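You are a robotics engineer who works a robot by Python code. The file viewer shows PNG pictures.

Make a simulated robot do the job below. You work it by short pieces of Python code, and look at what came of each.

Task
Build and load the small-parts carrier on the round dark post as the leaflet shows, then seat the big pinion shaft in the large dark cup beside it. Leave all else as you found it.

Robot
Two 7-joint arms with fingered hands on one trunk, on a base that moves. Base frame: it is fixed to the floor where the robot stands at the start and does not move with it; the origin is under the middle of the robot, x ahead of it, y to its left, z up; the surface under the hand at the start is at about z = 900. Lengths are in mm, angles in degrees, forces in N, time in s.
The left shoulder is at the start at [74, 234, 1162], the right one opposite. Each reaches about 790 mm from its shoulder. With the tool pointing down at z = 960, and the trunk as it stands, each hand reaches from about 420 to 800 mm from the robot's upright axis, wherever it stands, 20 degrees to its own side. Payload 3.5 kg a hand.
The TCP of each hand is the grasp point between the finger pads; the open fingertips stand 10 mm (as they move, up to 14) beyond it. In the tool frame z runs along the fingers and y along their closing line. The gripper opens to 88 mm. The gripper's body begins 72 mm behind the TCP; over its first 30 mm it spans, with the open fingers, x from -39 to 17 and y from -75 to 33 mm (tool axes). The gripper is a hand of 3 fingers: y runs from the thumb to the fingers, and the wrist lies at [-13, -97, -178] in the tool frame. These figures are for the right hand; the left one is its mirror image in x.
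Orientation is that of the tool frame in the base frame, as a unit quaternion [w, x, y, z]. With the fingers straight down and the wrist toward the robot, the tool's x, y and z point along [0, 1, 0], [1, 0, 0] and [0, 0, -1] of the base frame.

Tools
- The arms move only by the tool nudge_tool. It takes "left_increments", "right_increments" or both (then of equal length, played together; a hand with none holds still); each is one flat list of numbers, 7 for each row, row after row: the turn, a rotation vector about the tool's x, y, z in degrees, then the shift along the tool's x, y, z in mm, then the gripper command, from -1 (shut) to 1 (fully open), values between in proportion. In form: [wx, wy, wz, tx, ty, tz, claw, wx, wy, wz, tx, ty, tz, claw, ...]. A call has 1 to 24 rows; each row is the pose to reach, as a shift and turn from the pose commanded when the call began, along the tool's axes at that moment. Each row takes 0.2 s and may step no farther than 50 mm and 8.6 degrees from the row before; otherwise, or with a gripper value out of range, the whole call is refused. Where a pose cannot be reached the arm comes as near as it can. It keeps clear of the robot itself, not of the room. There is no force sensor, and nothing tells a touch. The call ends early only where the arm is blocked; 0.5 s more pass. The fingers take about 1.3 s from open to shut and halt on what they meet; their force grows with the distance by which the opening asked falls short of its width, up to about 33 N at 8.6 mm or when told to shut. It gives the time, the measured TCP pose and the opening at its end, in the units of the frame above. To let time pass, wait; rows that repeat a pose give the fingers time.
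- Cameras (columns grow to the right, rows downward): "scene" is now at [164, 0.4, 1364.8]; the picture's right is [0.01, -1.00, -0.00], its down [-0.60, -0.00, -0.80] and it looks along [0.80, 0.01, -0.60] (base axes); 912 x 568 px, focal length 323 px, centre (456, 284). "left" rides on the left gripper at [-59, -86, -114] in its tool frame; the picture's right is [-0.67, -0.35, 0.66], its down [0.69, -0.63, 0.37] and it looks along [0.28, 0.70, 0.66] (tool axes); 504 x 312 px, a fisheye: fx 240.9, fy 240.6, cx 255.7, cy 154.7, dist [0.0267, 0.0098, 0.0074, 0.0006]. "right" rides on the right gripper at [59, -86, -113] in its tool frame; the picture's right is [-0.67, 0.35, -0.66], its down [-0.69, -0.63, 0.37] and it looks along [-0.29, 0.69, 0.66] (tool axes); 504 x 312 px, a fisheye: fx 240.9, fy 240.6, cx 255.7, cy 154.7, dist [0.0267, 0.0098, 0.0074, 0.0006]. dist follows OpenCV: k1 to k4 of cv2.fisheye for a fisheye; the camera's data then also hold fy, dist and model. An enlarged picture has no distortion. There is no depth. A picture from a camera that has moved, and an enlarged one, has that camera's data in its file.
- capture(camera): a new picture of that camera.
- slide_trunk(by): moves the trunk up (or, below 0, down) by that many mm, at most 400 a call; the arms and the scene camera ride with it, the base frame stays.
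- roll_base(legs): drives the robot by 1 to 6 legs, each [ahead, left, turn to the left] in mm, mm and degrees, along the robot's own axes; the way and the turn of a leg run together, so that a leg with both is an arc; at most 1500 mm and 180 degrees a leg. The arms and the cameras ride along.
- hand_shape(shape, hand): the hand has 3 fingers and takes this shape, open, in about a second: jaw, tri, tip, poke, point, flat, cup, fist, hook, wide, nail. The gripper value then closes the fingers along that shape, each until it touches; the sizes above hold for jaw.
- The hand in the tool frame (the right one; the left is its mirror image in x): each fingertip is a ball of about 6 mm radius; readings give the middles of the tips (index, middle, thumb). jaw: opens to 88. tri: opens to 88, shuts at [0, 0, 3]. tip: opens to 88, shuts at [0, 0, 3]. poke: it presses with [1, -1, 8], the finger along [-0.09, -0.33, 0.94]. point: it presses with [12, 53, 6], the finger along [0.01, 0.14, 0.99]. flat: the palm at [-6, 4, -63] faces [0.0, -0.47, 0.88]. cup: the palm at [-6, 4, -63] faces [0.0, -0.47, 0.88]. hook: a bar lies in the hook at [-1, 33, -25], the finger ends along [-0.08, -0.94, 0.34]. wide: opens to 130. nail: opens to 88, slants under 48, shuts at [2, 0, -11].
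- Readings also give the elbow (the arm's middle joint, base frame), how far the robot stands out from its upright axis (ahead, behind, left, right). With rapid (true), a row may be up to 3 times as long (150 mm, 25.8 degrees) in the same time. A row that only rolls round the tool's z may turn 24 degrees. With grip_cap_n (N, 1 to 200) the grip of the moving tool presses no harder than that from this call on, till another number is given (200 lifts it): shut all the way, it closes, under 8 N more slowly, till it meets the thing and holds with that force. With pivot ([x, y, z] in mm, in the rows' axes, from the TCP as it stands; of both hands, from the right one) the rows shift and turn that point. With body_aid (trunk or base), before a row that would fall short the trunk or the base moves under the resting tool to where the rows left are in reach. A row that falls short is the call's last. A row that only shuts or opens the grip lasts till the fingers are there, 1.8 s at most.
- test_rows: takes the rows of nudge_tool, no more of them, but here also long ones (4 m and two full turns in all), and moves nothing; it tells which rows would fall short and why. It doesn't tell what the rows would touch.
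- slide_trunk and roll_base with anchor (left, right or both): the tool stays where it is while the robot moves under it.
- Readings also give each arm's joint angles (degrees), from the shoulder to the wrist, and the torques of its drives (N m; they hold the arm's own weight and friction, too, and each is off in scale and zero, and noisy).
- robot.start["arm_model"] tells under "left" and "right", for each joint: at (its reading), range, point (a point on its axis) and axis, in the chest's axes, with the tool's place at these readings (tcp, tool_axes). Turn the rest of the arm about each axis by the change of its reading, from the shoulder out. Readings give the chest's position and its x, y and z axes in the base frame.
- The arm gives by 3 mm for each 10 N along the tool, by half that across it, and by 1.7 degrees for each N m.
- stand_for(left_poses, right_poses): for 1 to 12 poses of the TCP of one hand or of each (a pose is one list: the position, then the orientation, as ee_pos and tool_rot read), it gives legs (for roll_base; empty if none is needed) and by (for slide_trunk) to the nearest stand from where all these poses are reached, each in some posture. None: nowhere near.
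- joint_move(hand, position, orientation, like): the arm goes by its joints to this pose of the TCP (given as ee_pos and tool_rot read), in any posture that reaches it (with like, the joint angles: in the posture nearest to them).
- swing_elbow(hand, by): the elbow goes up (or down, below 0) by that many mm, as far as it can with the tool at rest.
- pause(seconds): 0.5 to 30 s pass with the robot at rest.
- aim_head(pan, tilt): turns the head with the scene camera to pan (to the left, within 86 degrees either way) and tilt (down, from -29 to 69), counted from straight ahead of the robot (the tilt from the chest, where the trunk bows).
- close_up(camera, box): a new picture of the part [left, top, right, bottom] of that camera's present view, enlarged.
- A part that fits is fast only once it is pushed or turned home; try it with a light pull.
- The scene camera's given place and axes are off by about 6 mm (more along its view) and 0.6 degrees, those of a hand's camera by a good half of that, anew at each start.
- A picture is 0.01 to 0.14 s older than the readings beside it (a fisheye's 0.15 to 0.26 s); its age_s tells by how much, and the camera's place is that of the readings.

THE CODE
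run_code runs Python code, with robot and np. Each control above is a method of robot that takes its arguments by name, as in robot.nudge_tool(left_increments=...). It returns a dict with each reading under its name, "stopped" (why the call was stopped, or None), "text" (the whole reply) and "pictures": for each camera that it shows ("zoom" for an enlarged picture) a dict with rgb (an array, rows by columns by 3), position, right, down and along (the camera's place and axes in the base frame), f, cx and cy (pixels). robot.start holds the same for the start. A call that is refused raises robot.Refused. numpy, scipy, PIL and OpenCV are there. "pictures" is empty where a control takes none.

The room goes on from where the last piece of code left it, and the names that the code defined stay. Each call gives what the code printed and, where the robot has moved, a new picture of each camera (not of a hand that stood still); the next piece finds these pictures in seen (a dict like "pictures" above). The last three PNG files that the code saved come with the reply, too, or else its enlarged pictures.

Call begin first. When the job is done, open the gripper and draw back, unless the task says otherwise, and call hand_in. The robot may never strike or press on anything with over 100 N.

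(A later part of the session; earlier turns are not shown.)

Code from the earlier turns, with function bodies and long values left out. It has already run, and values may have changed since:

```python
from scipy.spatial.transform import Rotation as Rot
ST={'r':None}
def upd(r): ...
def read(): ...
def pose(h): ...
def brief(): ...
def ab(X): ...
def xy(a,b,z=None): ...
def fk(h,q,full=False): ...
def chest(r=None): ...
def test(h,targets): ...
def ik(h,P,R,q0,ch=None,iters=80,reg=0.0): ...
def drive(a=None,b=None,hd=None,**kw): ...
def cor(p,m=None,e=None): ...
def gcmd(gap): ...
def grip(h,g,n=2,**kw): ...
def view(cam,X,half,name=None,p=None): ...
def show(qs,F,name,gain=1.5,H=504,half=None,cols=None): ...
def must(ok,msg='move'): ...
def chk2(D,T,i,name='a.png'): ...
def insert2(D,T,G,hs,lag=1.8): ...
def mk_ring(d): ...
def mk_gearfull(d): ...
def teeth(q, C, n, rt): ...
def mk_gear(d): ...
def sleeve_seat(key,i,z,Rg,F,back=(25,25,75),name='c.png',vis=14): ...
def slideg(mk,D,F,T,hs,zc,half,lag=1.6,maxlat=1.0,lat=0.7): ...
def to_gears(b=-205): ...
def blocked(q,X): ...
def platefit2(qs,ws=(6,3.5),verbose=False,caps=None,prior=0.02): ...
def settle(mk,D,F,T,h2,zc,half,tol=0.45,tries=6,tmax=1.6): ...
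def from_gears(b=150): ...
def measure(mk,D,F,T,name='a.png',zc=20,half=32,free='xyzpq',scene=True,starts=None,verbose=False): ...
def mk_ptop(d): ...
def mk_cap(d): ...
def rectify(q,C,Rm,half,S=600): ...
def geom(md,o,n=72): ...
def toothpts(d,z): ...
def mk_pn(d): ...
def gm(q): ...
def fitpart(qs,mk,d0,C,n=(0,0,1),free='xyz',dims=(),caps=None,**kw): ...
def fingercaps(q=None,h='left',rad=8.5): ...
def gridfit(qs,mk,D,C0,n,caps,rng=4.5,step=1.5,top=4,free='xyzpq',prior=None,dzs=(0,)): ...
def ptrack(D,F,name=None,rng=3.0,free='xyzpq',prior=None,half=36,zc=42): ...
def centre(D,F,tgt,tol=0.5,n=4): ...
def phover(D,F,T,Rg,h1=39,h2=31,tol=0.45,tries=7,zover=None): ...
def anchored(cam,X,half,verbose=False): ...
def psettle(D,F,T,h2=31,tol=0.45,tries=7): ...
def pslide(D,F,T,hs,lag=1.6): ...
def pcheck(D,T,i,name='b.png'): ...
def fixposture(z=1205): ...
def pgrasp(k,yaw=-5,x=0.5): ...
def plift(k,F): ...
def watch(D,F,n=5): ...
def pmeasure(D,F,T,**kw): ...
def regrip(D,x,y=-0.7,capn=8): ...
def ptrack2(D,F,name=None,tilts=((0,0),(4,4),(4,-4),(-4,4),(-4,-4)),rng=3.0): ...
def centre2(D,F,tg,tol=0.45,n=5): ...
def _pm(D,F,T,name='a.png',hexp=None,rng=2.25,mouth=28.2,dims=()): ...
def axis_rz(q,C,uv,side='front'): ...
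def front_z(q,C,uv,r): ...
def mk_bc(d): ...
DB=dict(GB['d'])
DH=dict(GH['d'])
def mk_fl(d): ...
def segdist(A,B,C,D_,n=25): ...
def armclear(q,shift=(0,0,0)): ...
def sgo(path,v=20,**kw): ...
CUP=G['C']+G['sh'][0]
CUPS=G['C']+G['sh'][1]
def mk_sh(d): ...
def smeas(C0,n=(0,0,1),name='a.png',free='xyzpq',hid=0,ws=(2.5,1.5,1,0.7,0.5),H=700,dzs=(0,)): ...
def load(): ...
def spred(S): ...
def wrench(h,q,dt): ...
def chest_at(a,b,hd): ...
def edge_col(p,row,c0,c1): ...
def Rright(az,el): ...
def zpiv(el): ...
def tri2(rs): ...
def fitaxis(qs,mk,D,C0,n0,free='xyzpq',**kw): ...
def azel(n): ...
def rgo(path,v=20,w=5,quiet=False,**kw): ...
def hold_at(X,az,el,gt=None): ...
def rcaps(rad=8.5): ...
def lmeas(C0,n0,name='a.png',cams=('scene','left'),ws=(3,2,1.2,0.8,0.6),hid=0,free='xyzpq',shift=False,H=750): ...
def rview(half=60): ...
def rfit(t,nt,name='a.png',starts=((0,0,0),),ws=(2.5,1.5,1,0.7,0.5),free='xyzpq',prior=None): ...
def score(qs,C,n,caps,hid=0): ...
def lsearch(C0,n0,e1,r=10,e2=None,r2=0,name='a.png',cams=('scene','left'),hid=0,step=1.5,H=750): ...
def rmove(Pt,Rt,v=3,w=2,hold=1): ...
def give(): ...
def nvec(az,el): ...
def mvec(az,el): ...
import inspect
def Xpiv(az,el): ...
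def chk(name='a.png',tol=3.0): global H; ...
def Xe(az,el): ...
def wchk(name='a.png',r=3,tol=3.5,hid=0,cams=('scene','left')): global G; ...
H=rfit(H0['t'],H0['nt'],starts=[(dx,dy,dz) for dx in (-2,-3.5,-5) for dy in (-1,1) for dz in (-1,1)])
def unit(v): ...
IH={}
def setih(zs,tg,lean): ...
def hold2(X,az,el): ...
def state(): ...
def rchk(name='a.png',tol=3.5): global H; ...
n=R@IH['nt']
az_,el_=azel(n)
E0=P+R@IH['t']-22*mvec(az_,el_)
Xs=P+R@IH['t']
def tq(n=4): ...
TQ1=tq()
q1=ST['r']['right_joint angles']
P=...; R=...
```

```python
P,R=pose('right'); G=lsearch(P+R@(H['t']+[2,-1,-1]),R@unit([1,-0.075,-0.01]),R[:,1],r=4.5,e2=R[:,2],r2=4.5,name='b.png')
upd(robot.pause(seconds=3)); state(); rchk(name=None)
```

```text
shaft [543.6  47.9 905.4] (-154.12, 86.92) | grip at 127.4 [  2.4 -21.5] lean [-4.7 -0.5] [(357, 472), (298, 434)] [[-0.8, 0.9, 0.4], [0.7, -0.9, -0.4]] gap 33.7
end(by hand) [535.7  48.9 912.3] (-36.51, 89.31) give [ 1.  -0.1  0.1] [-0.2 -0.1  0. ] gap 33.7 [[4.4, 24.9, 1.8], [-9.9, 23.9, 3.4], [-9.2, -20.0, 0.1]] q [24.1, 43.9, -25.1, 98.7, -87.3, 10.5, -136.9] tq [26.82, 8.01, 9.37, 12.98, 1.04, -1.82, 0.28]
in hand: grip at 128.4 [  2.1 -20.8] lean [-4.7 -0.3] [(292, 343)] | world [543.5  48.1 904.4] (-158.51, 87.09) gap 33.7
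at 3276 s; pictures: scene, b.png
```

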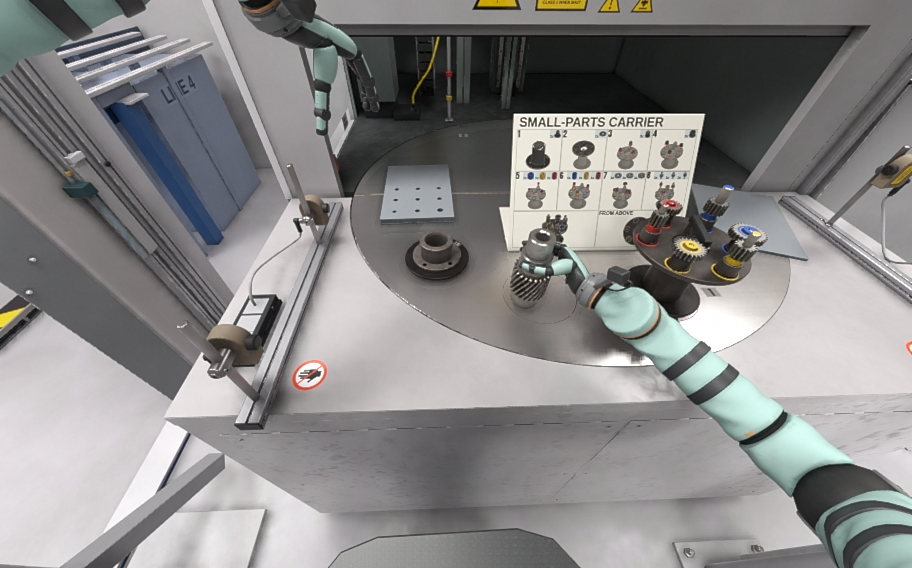

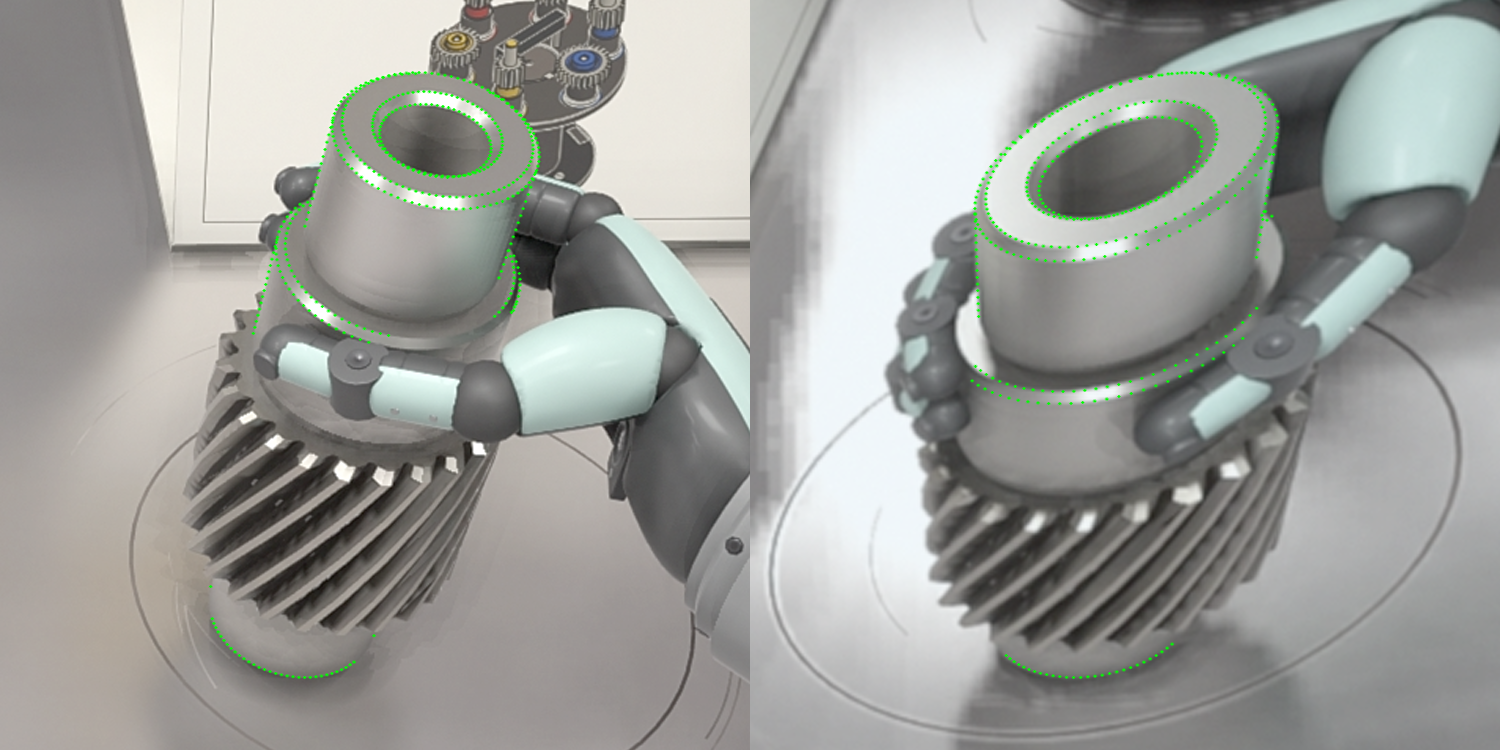

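```python
LOG=[]
def step(dz,name=None):
    P,R=pose('right'); rmove(P+[0,0,dz],R,v=1); t=tq(2); r=ST['r']
    rchk(name=name,tol=4.5); w=wrench('right',r['right_joint angles'],t-TQ1); LOG.append((pose('right')[0][2],H['zs'],w[0][2]))
    print('  z',pose('right')[0][2],'wrench',*w,'tips',r['right_fingertips'],'give',give()[0])
for k in range(7): step(-2,name='a.png' if k==6 else None)
```

```text
in hand: grip at 127.9 [  2.3 -20.8] lean [-4.8 -0.2] [(291, 352)] | world [543.8  48.  903.3] (-163.09, 86.89) gap 33.6
  z 1031.6 wrench [-1.2 -3.4  4.9] [-0.66  0.11  0.29] tips [[4.4, 24.9, 1.8], [-9.1, 24.1, 2.7], [-9.2, -20.0, 0.1]] give [ 1.4 -0.4 -0.2]
in hand: grip at 126.8 [  2.2 -20.6] lean [-4.7 -0. ] [(295, 355)] | world [544.   47.8 902.8] (-166.6, 87.12) gap 33.3
  z 1030.0 wrench [-2.8 -5.1 -1.5] [-0.36 -0.05  0.07] tips [[4.7, 24.5, 2.0], [-9.1, 24.1, 2.7], [-7.9, -20.0, 0.4]] give [ 0.7 -0.6 -0.6]
in hand: grip at 126.0 [  2.2 -20.5] lean [-4.4  0.2] [(283, 341)] | world [543.4  48.6 904.5] (-168.43, 87.43) gap 33.5
  z 1030.9 wrench [-4.9 -7.  -7.7] [-0.18 -0.11 -0.08] tips [[6.0, 25.2, 1.9], [-9.1, 24.1, 2.7], [-7.2, -19.5, 1.2]] give [ 0.7 -1.6 -3.5]
in hand: grip at 125.8 [  2.3 -20.5] lean [-4.4 -0.1] [(291, 350)] | world [543.6  47.7 902.7] (-168.49, 87.17) gap 33.5
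  z 1028.8 wrench [ -6.6  -8.5 -12.3] [ 0.06 -0.26 -0.27] tips [[6.0, 25.2, 1.9], [-9.1, 24.1, 2.7], [-7.2, -19.5, 1.2]] give [ 1.2 -0.6 -3.4]
in hand: grip at 124.8 [  2.4 -20.4] lean [-4.4  0.3] [(288, 352)] | world [543.5  47.8 902.6] (-177.31, 87.37) gap 33.9
  z 1027.7 wrench [ -7.7  -9.5 -18.2] [ 0.32 -0.38 -0.47] tips [[6.0, 25.2, 1.9], [-6.4, 24.1, 3.1], [-5.5, -19.9, 1.2]] give [ 1.  -1.6 -4.3]
in hand: grip at 124.3 [  2.5 -20.3] lean [-4.2  0.2] [(298, 358)] | world [543.3  47.5 902.9] (-175.65, 87.33) gap 33.9
  z 1027.5 wrench [ -9.2 -10.  -23.4] [ 0.5  -0.46 -0.6 ] tips [[6.3, 24.2, 2.1], [-6.4, 24.1, 3.1], [-5.5, -19.9, 1.2]] give [ 1.4 -1.1 -6.1]
in hand: grip at 124.0 [  2.5 -20.5] lean [-3.9  0.4] [(284, 351)] | world [544.9  49.8 903. ] (-177.22, 87.75) gap 33.9
  z 1027.4 wrench [-10.2 -10.5 -26.7] [ 0.64 -0.6  -0.76] tips [[6.3, 24.2, 2.1], [-6.4, 24.1, 3.1], [-5.5, -19.9, 1.2]] give [-1.2 -3.8 -8. ]
at 3292 s; pictures: scene, right, a.png
```

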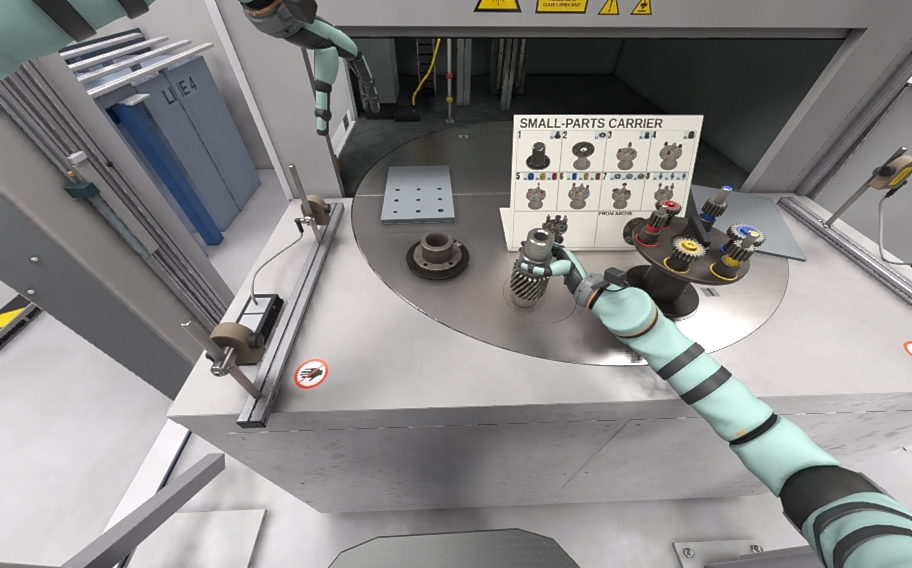

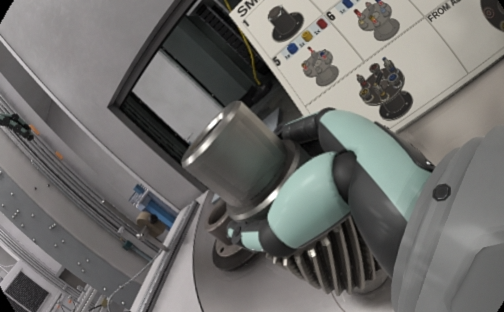

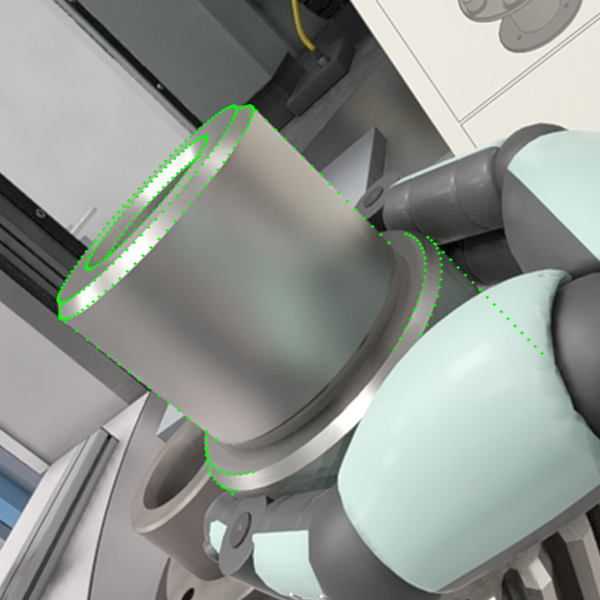

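```python
P,R=pose('right'); rmove(P+xy(4,3.5,6.5),R,v=1); state(); rchk(name=None); print(wrench('right',ST['r']['right_joint angles'],tq(2)-TQ1))
P,R=pose('right'); G=lsearch(P+R@(H['t']+[1,0,-1]),R@H['nt'],R[:,1],r=3,e2=R[:,2],r2=3,name='b.png')
```

```text
end(by hand) [539.7  51.7 907.9] (-0.57, 89.16) give [ 0.5 -0.3 -2.9] [ 0.2 -0.4 -0.1] gap 33.6 [[6.3, 25.2, 1.8], [-8.1, 23.6, 2.6], [-7.3, -19.9, -0.1]] q [25.1, 42.8, -25.4, 96.7, -86.6, 11.6, -138.8] tq [11.94, 8.04, 2.4, 4.22, -0.41, -0.22, -0.4]
in hand: grip at 125.3 [  2.4 -20.8] lean [-3.7  1.1] [(293, 352)] | world [544.7  48.3 903. ] (158.76, 88.78) gap 33.6
(array([ -4. ,  -6.4, -16.7]), array([ 0.23, -0.59, -0.53]))
shaft [544.1  47.8 904.3] (163.93, 88.94) | grip at 124.0 [  2.3 -21.7] lean [-3.6  1. ] [(384, 490), (285, 448)] [[-1.1, 0.7, 0.4], [1.1, -0.7, -0.4]] gap 33.6
at 3295 s; pictures: scene, b.png
```

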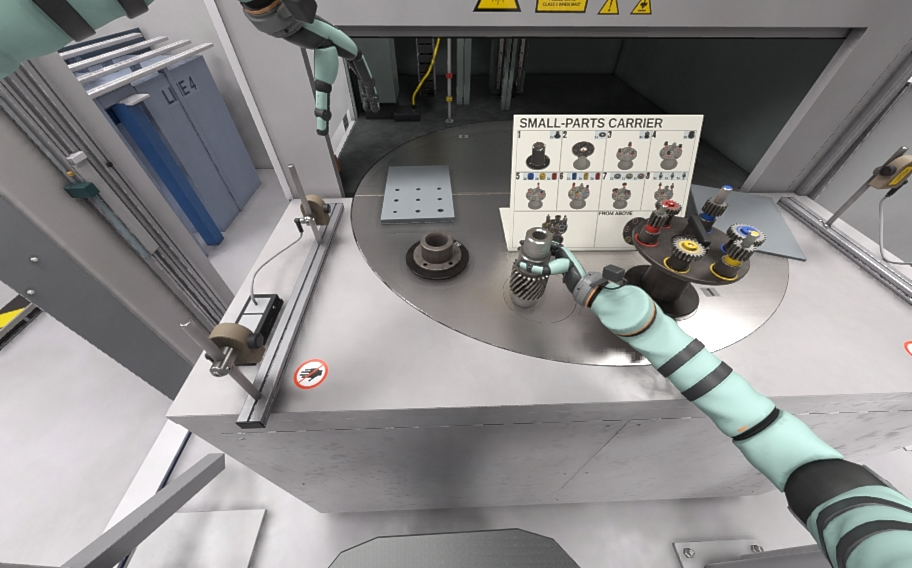

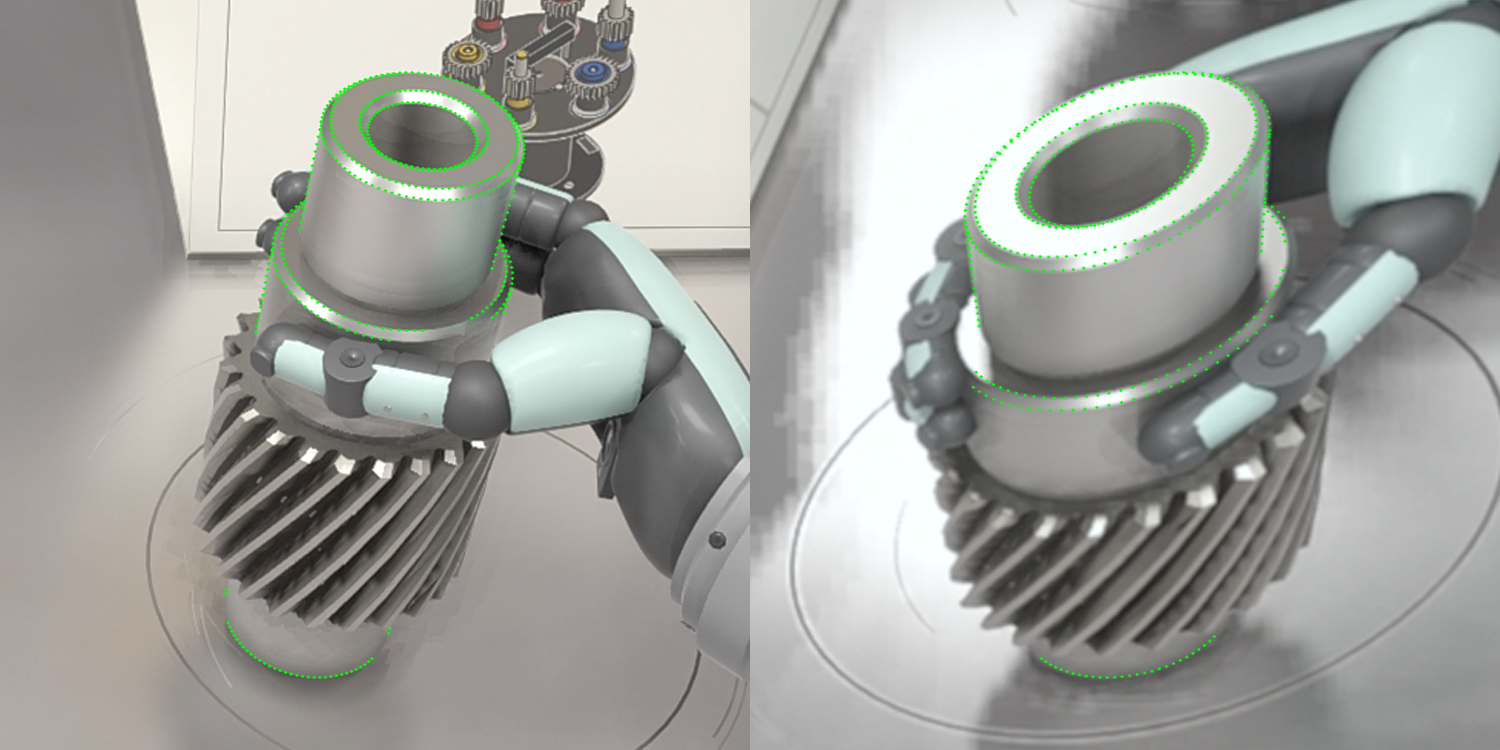

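```python
P,R=pose('right'); rmove(P+xy(1.5,-0.5,2),R,v=1); print(wrench('right',ST['r']['right_joint angles'],tq(2)-TQ1),give())
for g in (30,38,46,58):
    grip('right',gcmd(g),2); print(g,ST['r']['right_finger_gap'],ST['r']['right_fingertips'],wrench('right',ST['r']['right_joint angles'],tq(2)-TQ1),give())
TQF=tq(4); qF=ST['r']['right_joint angles']; print(TQF,qF)
P,R=pose('right'); G=lsearch(G['C'],np.array([0,0,1.]),R[:,1],r=3,e2=R[:,2],r2=3,name='b.png')
```

```text
(array([ 0. , -3.9, -8.3]), array([-0.13, -0.49, -0.28])) (array([ 1. ,  0.1, -1.4]), array([-0.1, -0.7, -0.1]))
30 36.2 [[4.2, 25.9, 2.7], [-6.3, 23.3, 3.1], [-9.3, -21.0, 0.9]] (array([ -2.1,  -3.5, -11.1]), array([ 0.08, -0.38, -0.32])) (array([ 0.8, -0.1, -1.9]), array([ 0. , -0.2, -0.2]))
38 39.3 [[4.4, 28.8, 3.1], [-6.7, 24.8, 2.9], [-8.1, -23.6, 1.0]] (array([ -7.1,  -4. , -16. ]), array([ 0.83, -0.49, -0.63])) (array([ 0.9,  0.2, -1.5]), array([ 0.1,  0.2, -0.1]))
46 45.6 [[4.6, 33.2, 2.9], [-9.0, 27.8, 3.2], [-2.8, -25.7, 1.8]] (array([ -6.2,  -4.5, -16.5]), array([ 0.69, -0.4 , -0.57])) (array([ 0.9, -0.8, -2.4]), array([ 0.1,  0.2, -0.2]))
58 58.3 [[4.7, 34.6, 3.5], [-8.8, 34.6, 2.6], [0.2, -36.1, 2.9]] (array([ -3.4,  -5.5, -16.4]), array([ 0.49, -0.25, -0.39])) (array([ 0.1, -2.6, -1.1]), array([ 0. ,  0.3, -0.2]))
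[11.63  7.81  2.07  4.33  0.09 -0.03  0.03] [25.0, 41.4, -24.2, 96.0, -85.0, 12.7, -142.4]
shaft [544.2  47.6 903.6] (-40.58, 89.94) | grip at 124.7 [  3.5 -24.2] lean [-1.8  1.3] [(392, 487), (304, 525)] [[-1.2, 0.9, 0.6], [1.0, -0.9, -0.6]] gap 58.6
at 3309 s; pictures: scene, right, b.png
```

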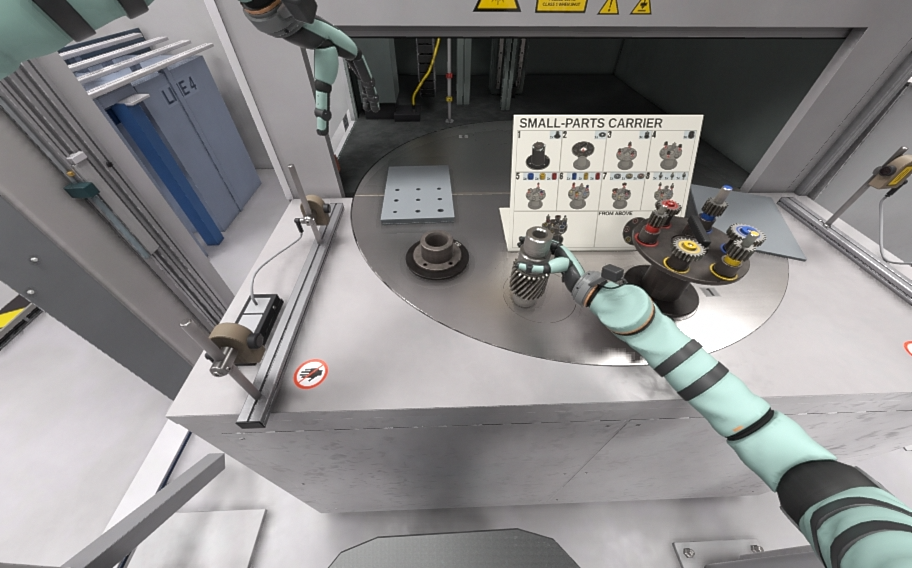

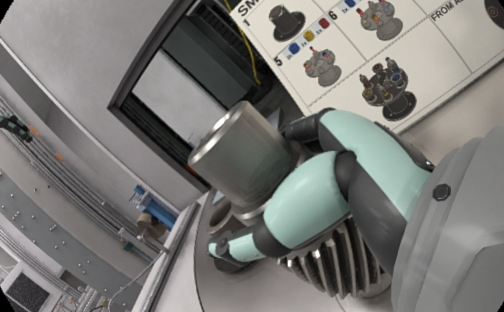

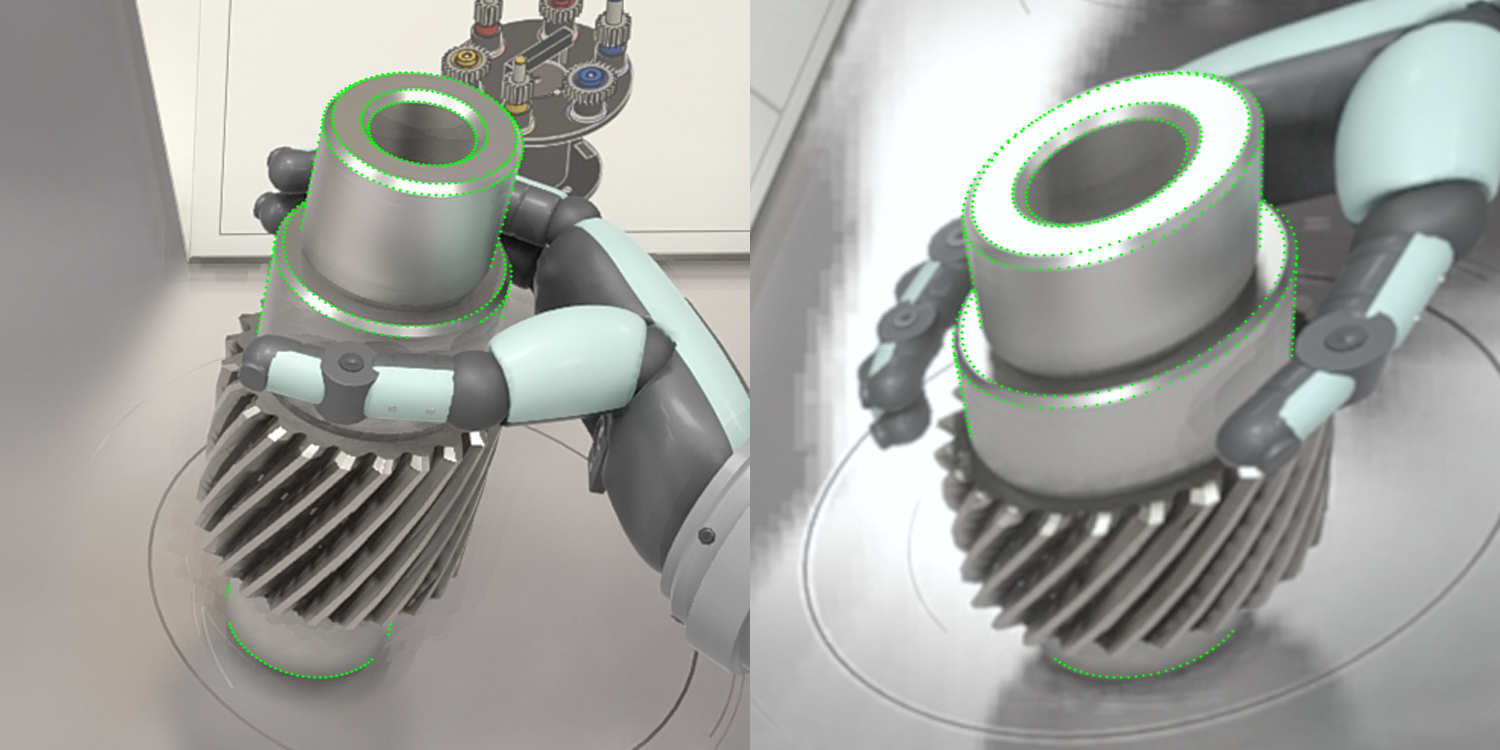

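```python
import types
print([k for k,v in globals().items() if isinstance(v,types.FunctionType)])
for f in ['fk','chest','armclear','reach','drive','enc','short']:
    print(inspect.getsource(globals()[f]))
am=robot.start['arm_model']
print({k:(v if k!='joints' else None) for k,v in am['left'].items()} if isinstance(am['left'],dict) else am['left'])
brief()
```

```text
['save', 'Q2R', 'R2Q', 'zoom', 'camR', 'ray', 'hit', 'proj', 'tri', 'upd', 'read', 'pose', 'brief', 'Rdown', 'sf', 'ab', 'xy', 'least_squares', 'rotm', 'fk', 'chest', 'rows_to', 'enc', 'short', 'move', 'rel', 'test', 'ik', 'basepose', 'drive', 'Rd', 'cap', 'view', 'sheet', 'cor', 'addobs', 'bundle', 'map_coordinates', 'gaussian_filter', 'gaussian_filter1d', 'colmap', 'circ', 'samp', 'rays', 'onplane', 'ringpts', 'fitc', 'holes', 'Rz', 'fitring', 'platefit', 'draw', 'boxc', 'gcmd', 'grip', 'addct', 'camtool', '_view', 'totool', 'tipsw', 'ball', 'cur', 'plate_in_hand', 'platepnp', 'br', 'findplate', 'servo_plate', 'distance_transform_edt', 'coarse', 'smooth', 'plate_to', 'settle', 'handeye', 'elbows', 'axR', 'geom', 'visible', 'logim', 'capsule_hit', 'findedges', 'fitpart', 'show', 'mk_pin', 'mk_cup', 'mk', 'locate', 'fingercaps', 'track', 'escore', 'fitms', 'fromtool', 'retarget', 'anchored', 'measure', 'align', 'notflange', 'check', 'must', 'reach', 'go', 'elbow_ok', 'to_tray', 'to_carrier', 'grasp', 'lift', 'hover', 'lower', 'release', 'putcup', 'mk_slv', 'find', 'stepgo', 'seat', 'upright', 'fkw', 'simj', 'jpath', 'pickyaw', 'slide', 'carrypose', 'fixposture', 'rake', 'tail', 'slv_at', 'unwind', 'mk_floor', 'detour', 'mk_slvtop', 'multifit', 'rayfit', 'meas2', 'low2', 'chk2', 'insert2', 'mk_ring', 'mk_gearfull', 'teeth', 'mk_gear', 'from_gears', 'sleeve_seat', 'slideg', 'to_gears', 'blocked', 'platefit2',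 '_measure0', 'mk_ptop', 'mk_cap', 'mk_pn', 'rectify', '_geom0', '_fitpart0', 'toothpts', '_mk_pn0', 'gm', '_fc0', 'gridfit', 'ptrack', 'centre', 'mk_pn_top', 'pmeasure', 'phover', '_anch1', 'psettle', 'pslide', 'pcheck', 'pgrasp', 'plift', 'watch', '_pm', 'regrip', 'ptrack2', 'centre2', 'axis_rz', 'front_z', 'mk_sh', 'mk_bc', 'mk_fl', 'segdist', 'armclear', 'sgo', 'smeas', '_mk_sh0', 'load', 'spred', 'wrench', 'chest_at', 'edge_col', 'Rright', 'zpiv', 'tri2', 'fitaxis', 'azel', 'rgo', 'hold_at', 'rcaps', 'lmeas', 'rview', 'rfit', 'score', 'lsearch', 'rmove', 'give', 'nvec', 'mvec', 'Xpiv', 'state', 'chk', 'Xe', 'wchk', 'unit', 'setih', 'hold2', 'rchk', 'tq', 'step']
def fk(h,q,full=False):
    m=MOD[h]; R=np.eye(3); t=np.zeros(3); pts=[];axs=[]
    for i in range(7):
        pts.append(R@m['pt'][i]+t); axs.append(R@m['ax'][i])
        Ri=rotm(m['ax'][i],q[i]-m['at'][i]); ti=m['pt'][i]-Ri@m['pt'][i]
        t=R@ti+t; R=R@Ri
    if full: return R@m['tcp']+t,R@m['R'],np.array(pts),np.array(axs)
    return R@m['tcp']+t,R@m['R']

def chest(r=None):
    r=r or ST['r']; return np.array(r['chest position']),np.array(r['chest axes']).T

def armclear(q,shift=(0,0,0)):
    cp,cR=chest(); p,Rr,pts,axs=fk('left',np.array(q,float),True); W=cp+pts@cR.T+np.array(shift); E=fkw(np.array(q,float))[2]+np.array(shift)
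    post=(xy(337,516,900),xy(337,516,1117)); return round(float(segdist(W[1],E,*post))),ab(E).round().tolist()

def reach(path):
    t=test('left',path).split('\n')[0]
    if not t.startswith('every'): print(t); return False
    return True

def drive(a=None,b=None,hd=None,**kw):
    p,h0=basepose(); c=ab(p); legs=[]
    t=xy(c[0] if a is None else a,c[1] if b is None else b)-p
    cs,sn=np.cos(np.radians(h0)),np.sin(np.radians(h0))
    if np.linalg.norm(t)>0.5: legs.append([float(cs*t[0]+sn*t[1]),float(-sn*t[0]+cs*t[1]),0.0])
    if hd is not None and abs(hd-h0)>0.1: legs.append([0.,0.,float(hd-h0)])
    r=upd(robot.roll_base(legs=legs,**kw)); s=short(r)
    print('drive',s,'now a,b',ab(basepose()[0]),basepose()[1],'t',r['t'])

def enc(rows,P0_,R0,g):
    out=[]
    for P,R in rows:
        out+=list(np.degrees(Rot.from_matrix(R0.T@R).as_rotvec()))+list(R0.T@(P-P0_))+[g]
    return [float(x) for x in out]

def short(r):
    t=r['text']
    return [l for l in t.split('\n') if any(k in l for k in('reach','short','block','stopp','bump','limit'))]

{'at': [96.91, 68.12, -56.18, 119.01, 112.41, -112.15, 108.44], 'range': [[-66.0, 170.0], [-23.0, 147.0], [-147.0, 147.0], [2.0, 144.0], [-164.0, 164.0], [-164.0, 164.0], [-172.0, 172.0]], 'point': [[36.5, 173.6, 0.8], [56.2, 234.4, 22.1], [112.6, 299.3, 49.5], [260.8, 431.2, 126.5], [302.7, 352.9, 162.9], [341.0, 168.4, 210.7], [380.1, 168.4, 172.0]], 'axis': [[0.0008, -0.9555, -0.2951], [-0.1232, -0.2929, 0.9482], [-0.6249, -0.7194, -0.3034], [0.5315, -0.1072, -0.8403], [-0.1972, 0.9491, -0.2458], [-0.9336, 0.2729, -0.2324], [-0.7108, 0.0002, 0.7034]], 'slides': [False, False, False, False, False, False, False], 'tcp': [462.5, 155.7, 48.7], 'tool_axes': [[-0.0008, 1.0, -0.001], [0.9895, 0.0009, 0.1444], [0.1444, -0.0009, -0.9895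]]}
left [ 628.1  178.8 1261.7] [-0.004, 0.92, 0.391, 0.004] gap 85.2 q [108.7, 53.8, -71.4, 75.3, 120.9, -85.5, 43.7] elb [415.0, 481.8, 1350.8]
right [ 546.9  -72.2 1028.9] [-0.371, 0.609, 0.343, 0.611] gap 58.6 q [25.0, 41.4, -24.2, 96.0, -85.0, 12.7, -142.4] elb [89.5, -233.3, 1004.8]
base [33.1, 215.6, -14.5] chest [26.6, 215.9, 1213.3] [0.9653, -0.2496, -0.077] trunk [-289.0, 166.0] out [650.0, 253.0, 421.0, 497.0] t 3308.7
at 3309 s; pictures: none, as the robot has not moved
```

```python
cp,cR=chest()
for h in ('left','right'):
    p,Rr,pts,axs=fk(h,np.array(ST['r'][h+'_joint angles']),True); print(h,[ab(x).round().tolist() for x in cp+pts@cR.T],ab(cp+cR@p).round(1),ab(pose(h)[0]).round(1),ab(ST['r'][h+'_elbow']).round())
```

```text
left [[5.0, 389.0, 1211.0], [25.0, 449.0, 1235.0], [96.0, 494.0, 1268.0], [274.0, 575.0, 1351.0], [352.0, 530.0, 1386.0], [476.0, 392.0, 1442.0], [506.0, 376.0, 1398.0]] [ 555.5  335.7 1264.2] [ 560.4  335.3 1261.7] [ 276.  573. 1351.]
right [[8.0, 43.0, 1211.0], [17.0, -23.0, 1212.0], [48.0, -81.0, 1150.0], [145.0, -202.0, 1004.0], [236.0, -173.0, 995.0], [403.0, -76.0, 1018.0], [446.0, -42.0, 1018.0]] [ 541.6   71.8 1032. ] [ 547.    71.8 1028.9] [ 147. -202. 1005.]
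at 3309 s; pictures: none, as the robot has not moved
```

```python
def Rleft(az):
    h=xy(np.cos(np.radians(az)),np.sin(np.radians(az)),0); x=np.array([0,0,-1.]); return np.c_[x,np.cross(h,x),h]
def gpose(h,X,az,zs,tg=(2.5,-22)):
    R=Rright(az,90) if h=='right' else Rleft(az); return X+[0,0,zs]-R@np.r_[0,tg],R
SH=G['C'].copy(); CX=np.r_[CUP[:2],925.]
def armpts(h,q,ch=None):
    cp,cR=ch or chest(); p,Rr,pts,axs=fk(h,np.array(q,float),True); return cp+pts@cR.T
POST=(xy(337,516,900),xy(337,516,1117))
def clr(h,q,ch=None):
    W=armpts(h,q,ch)
    if h=='left': return round(min(segdist(W[1],W[3],*POST),segdist(W[3],W[5],*POST)))
    c=(xy(556,-249,900),xy(556,-249,1121)); return round(min(segdist(W[3],W[5],*c),segdist(W[5],W[6],*c))-100)
qR0=np.array(ST['r']['right_joint angles']); qL0=qR0.copy(); qL0[4:]=[95,-12.7,38]
print(ab(chest()[0]+chest()[1]@fk('left',qL0)[0]),(chest()[1]@fk('left',qL0)[1]).round(2))
for a0,b0,hd in ((-24,140,-14.5),(10,140,-14.5),(10,100,-14.5),(10,140,-25),(10,100,-5)):
  for azR,azL in ((80,-70),(90,-60)):
    ch=chest_at(a0,b0,hd); print('base',a0,b0,hd,'az',azR,azL)
    for h,az,zs,q in (('right',azR,117,qR0),('left',azL,155,qL0)):
        s=''
        for X in (SH,SH+[0,0,72],CX+[0,0,50],CX):
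            q,e=ik(h,*gpose(h,X,az,zs),q,ch); s+=' | e%.0f q4 %.0f q6 %.0f elb %s c%d'%(e,q[3],q[5],ab(armpts(h,q,ch)[3]).round().astype(int).tolist(),clr(h,q,ch))
        print('  ',h,s)
```

```text
[ 539.71  370.13 1022.3 ] [[ 0.13  0.99  0.03]
 [ 0.12  0.01 -0.99]
 [-0.98  0.13 -0.12]]
base -24 140 -14.5 az 80 -70
   right  | e0 q4 92 q6 9 elb [179, -245, 1002] c111 | e0 q4 100 q6 23 elb [188, -242, 1006] c111 | e0 q4 40 q6 -15 elb [320, -67, 1148] c184 | e0 q4 23 q6 -27 elb [307, -28, 1129] c209
   left  | e0 q4 85 q6 -28 elb [145, 270, 963] c302 | e0 q4 92 q6 -42 elb [163, 255, 981] c307 | e0 q4 68 q6 -32 elb [260, 408, 1035] c123 | e0 q4 63 q6 -25 elb [251, 409, 1025] c125
base -24 140 -14.5 az 90 -60
   right  | e0 q4 85 q6 33 elb [180, -217, 986] c80 | e0 q4 93 q6 27 elb [201, -250, 1024] c79 | e16 q4 39 q6 30 elb [295, -40, 1092] c196 | e38 q4 38 q6 30 elb [279, -34, 1067] c201
   left  | e0 q4 85 q6 -26 elb [135, 258, 964] c322 | e0 q4 92 q6 -40 elb [159, 253, 979] c315 | e0 q4 74 q6 -27 elb [253, 407, 1027] c131 | e0 q4 69 q6 -18 elb [244, 410, 1016] c132
base 10 140 -14.5 az 80 -70
   right  | e0 q4 100 q6 12 elb [182, -249, 984] c111 | e0 q4 108 q6 30 elb [191, -230, 978] c111 | e0 q4 57 q6 11 elb [316, -75, 1060] c181 | e0 q4 50 q6 -12 elb [334, -88, 1091] c166
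   left  | e0 q4 93 q6 -32 elb [147, 265, 951] c305 | e0 q4 100 q6 -45 elb [174, 257, 966] c300 | e0 q4 80 q6 -36 elb [271, 412, 1009] c118 | e0 q4 76 q6 -28 elb [259, 419, 999] c115
base 10 140 -14.5 az 90 -60
   right  | e0 q4 94 q6 27 elb [192, -242, 985] c79 | e0 q4 102 q6 19 elb [219, -281, 1037] c79 | e0 q4 48 q6 26 elb [321, -64, 1071] c175 | e22 q4 47 q6 22 elb [310, -67, 1053] c177
   left  | e0 q4 93 q6 -29 elb [141, 260, 951] c313 | e0 q4 99 q6 -44 elb [170, 255, 966] c302 | e0 q4 85 q6 -34 elb [264, 408, 1002] c127 | e0 q4 80 q6 -24 elb [250, 411, 990] c129
base 10 100 -14.5 az 80 -70
   right  | e0 q4 99 q6 22 elb [175, -229, 951] c111 | e0 q4 107 q6 38 elb [193, -215, 956] c111 | e0 q4 49 q6 9 elb [315, -75, 1070] c182 | e0 q4 40 q6 -15 elb [335, -85, 1103] c168
   left  | e0 q4 98 q6 -35 elb [148, 257, 940] c310 | e0 q4 105 q6 -50 elb [168, 228, 959] c324 | e0 q4 81 q6 -43 elb [265, 376, 1004] c149 | e0 q4 76 q6 -37 elb [252, 375, 991] c150
base 10 100 -14.5 az 90 -60
   right  | e0 q4 94 q6 20 elb [207, -268, 987] c79 | e0 q4 102 q6 14 elb [239, -305, 1041] c79 | e4 q4 42 q6 26 elb [319, -65, 1080] c175 | e26 q4 41 q6 19 elb [313, -77, 1065] c173
   left  | e0 q4 98 q6 -31 elb [127, 224, 945] c341 | e0 q4 105 q6 -46 elb [159, 223, 957] c331 | e0 q4 86 q6 -36 elb [257, 379, 997] c152 | e0 q4 81 q6 -26 elb [243, 385, 986] c150
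base 10 140 -25 az 80 -70
   right  | e0 q4 89 q6 10 elb [176, -241, 1002] c111 | e0 q4 98 q6 19 elb [189, -250, 1019] c111 | e0 q4 29 q6 -21 elb [308, -44, 1159] c201 | e7 q4 14 q6 -28 elb [290, -8, 1129] c222
   left  | e0 q4 103 q6 -35 elb [150, 258, 938] c293 | e0 q4 110 q6 -50 elb [174, 236, 954] c291 | e0 q4 93 q6 -47 elb [280, 384, 977] c140 | e0 q4 89 q6 -39 elb [263, 389, 965] c138
base 10 140 -25 az 90 -60
   right  | e1 q4 82 q6 40 elb [172, -193, 975] c80 | e0 q4 90 q6 37 elb [192, -219, 1002] c79 | e27 q4 35 q6 32 elb [284, -33, 1098] c200 | e42 q4 35 q6 29 elb [274, -34, 1077] c203
   left  | e0 q4 103 q6 -31 elb [138, 245, 941] c298 | e0 q4 109 q6 -47 elb [168, 235, 953] c292 | e0 q4 97 q6 -42 elb [273, 385, 972] c144 | e0 q4 93 q6 -32 elb [255, 392, 960] c143
base 10 100 -5 az 80 -70
   right  | e0 q4 108 q6 24 elb [178, -230, 941] c111 | e0 q4 116 q6 41 elb [200, -213, 943] c111 | e0 q4 67 q6 22 elb [317, -66, 1019] c186 | e0 q4 60 q6 10 elb [318, -79, 1017] c179
   left  | e0 q4 88 q6 -31 elb [145, 263, 955] c307 | e0 q4 95 q6 -45 elb [163, 241, 974] c317 | e0 q4 67 q6 -34 elb [254, 389, 1040] c139 | e0 q4 61 q6 -31 elb [245, 382, 1027] c146
base 10 100 -5 az 90 -60
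   right  | e0 q4 103 q6 13 elb [224, -291, 994] c79 | e0 q4 111 q6 16 elb [247, -310, 1027] c78 | e0 q4 62 q6 -9 elb [386, -140, 1126] c100 | e0 q4 54 q6 -19 elb [384, -123, 1118] c111
   left  | e0 q4 89 q6 -28 elb [129, 239, 956] c336 | e0 q4 96 q6 -42 elb [158, 240, 971] c326 | e0 q4 73 q6 -26 elb [248, 398, 1034] c139 | e0 q4 68 q6 -16 elb [240, 402, 1025] c138
at 3309 s; pictures: none, as the robot has not moved
```

```python
grip('right',1,2); P,R=pose('right')
rmove(P-R[:,2]*55+[0,0,5],R,v=6); print(ab(pose('right')[0]),ST['r']['right_joint angles'],ab(ST['r']['right_elbow']).round())
ch=chest_at(0,140,-14.5)
Pw,Rw=gpose('left',SH,-70,175,(2.5,70)); print(ab(Pw))
for qs_ in (qL0,np.array([25,15,-10,95,95,-30,38.])):
    qW,e=ik('left',Pw,Rw,qs_,ch); print(qW.round(),e,ab(armpts('left',qW,ch)[3]).round())
qa=np.array(ST['r']['left_joint angles'])
for t in np.linspace(0,1,11):
    q=qa*(1-t)+qW*t; p,Rr=fk('left',q); print(round(t,1),ab(ch[0]+ch[1]@p).round(),ab(ch[1]@Rr[:,2]).round(2),ab(armpts('left',q,ch)[3]).round(),clr('left',q,ch))
```

```text
[ 533.65   16.38 1033.9 ] [18.6, 42.3, -13.7, 96.8, -77.1, 22.9, -156.1] [ 118. -215.  997.]
[ 517.94  112.51 1078.58]
[ 19.  -6. -15. 110.  31. -43.  82.] 0.005825265401663901 [129. 332. 929.]
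[ 18. -10. -12. 109.  34. -44.  76.] 0.00294700483094809 [122. 314. 930.]
0.0 [ 579.  259. 1264.] [ 0.    0.01 -1.  ] [ 298.  498. 1351.] 232
0.1 [ 577.  204. 1203.] [-0.03 -0.04 -1.  ] [ 322.  481. 1305.] 191
0.2 [ 563.  151. 1150.] [-0.06 -0.13 -0.99] [ 336.  466. 1254.] 146
0.3 [ 541.  101. 1110.] [-0.1  -0.26 -0.96] [ 340.  450. 1199.] 105
0.4 [ 516.   58. 1086.] [-0.14 -0.41 -0.9 ] [ 334.  434. 1144.] 86
0.5 [ 494.   25. 1078.] [-0.17 -0.58 -0.8 ] [ 316.  418. 1091.] 100
0.6 [ 481.    6. 1081.] [-0.17 -0.74 -0.65] [ 289.  400. 1042.] 125
0.7 [ 479.    4. 1090.] [-0.12 -0.87 -0.48] [ 254.  381. 1000.] 158
0.8 [ 488.   21. 1097.] [-0.02 -0.96 -0.3 ] [213. 361. 967.] 199
0.9 [ 503.   58. 1095.] [ 0.14 -0.98 -0.13] [168. 338. 943.] 236
1.0 [ 518.  113. 1079.] [ 0.34 -0.94  0.  ] [122. 314. 930.] 252
at 3318 s; pictures: scene, right
```

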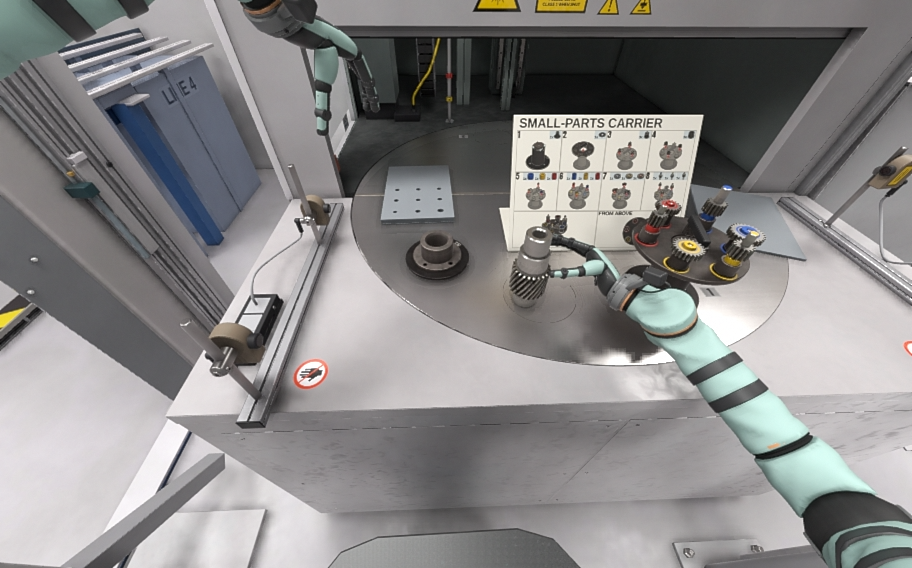

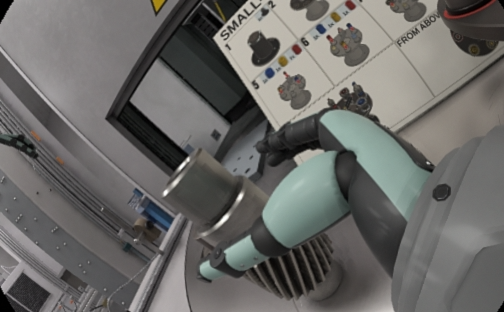

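```python
P,R=pose('right'); rmove(P-R[:,2]*15,R,v=6)
drive(-90,140,anchor='right'); brief(); print(ab(pose('right')[0]),ab(pose('left')[0]),clr('left',ST['r']['left_joint angles']),clr('right',ST['r']['right_joint angles']))
```

```text
drive [] now a,b [-95.27 146.53] -14.6 t 3325.8
left [ 543.6  122.9 1261.6] [-0.004, 0.92, 0.391, 0.004] gap 85.2 q [108.7, 53.8, -71.4, 75.4, 120.8, -85.5, 43.7] elb [329.2, 428.1, 1350.6]
right [ 509.6 -133.8 1031.5] [-0.371, 0.61, 0.342, 0.611] gap 80.9 q [32.1, 34.9, -21.7, 84.1, -81.1, 19.1, -153.2] elb [49.6, -265.3, 1006.5]
base [-54.1, 166.2, -14.6] chest [-56.5, 160.0, 1213.8] [0.9652, -0.2496, -0.0776] trunk [-289.0, 166.0] out [677.0, 247.0, 422.0, 462.0] t 3325.8
[ 526.87    2.65 1031.5 ] [ 493.27  259.41 1261.6 ] 267 89
at 3326 s; pictures: scene, right, left
```

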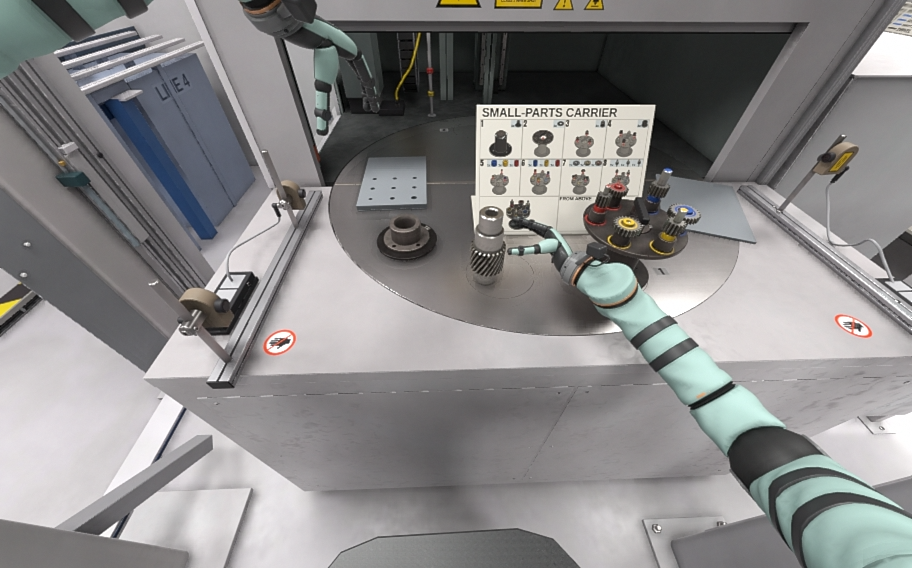

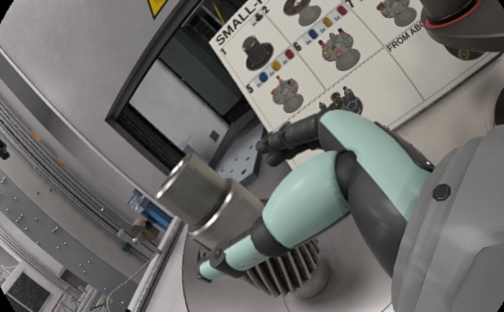

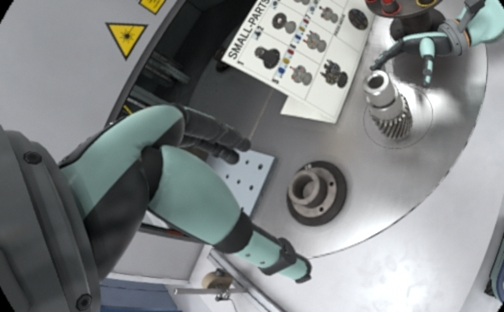

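```python
qs=[cor(view(c,SH+[0,0,86],110)) for c in ('scene','left')]
G=fitpart(qs,mk_sh,dict(DH,hid=0),SH,free='xyz',shift=True,ws=(4,3,2,1.2,0.8),caps=rcaps()); print(ab(G['C']).round(1),G['inl'],G['sh'].round(1)); show(qs,G,'a.png',H=600)
qc=[cor(view(c,CUPS-[0,0,15],80)) for c in ('scene','left')]
Gc=fitpart(qc,mk_bc,DB,CUPS,free='xyz',shift=True,ws=(4,3,2,1.2,0.8)); print(ab(Gc['C']).round(1),ab(CUPS).round(1),Gc['inl'],Gc['sh'].round(1)); show(qc,Gc,'b.png',H=600)
P,R=pose('left'); Rt=Rleft(-60); rv=Rot.from_matrix(Rt@R.T).as_rotvec(); print(np.degrees(np.linalg.norm(rv)))
Pt=xy(470,200,1170)
path=[(P+(Pt-P)*t,Rot.from_rotvec(rv*t).as_matrix()@R) for t in np.linspace(0,1,7)[1:]]
print(test('left',path))
```

```text
[543.7  47.1 904.1] [(395, 508), (327, 521)] [[-0.8  0.9  0. ]
 [ 0.8 -0.9 -0. ]]
[675.9 229.7 964.5] [672.6 229.2 964.2] [(372, 461), (402, 504)] [[ 0.1  0.8 -0.4]
 [-0.  -0.8  0.4]]
104.58765518084253
every row is in reach
left fingertips at the last pose, as now bent (base frame): [[553.0, 83.0, 1174.0], [554.0, 82.0, 1159.0], [457.0, 58.0, 1170.0]]
at 3335 s; pictures: scene, a.png, b.png
```

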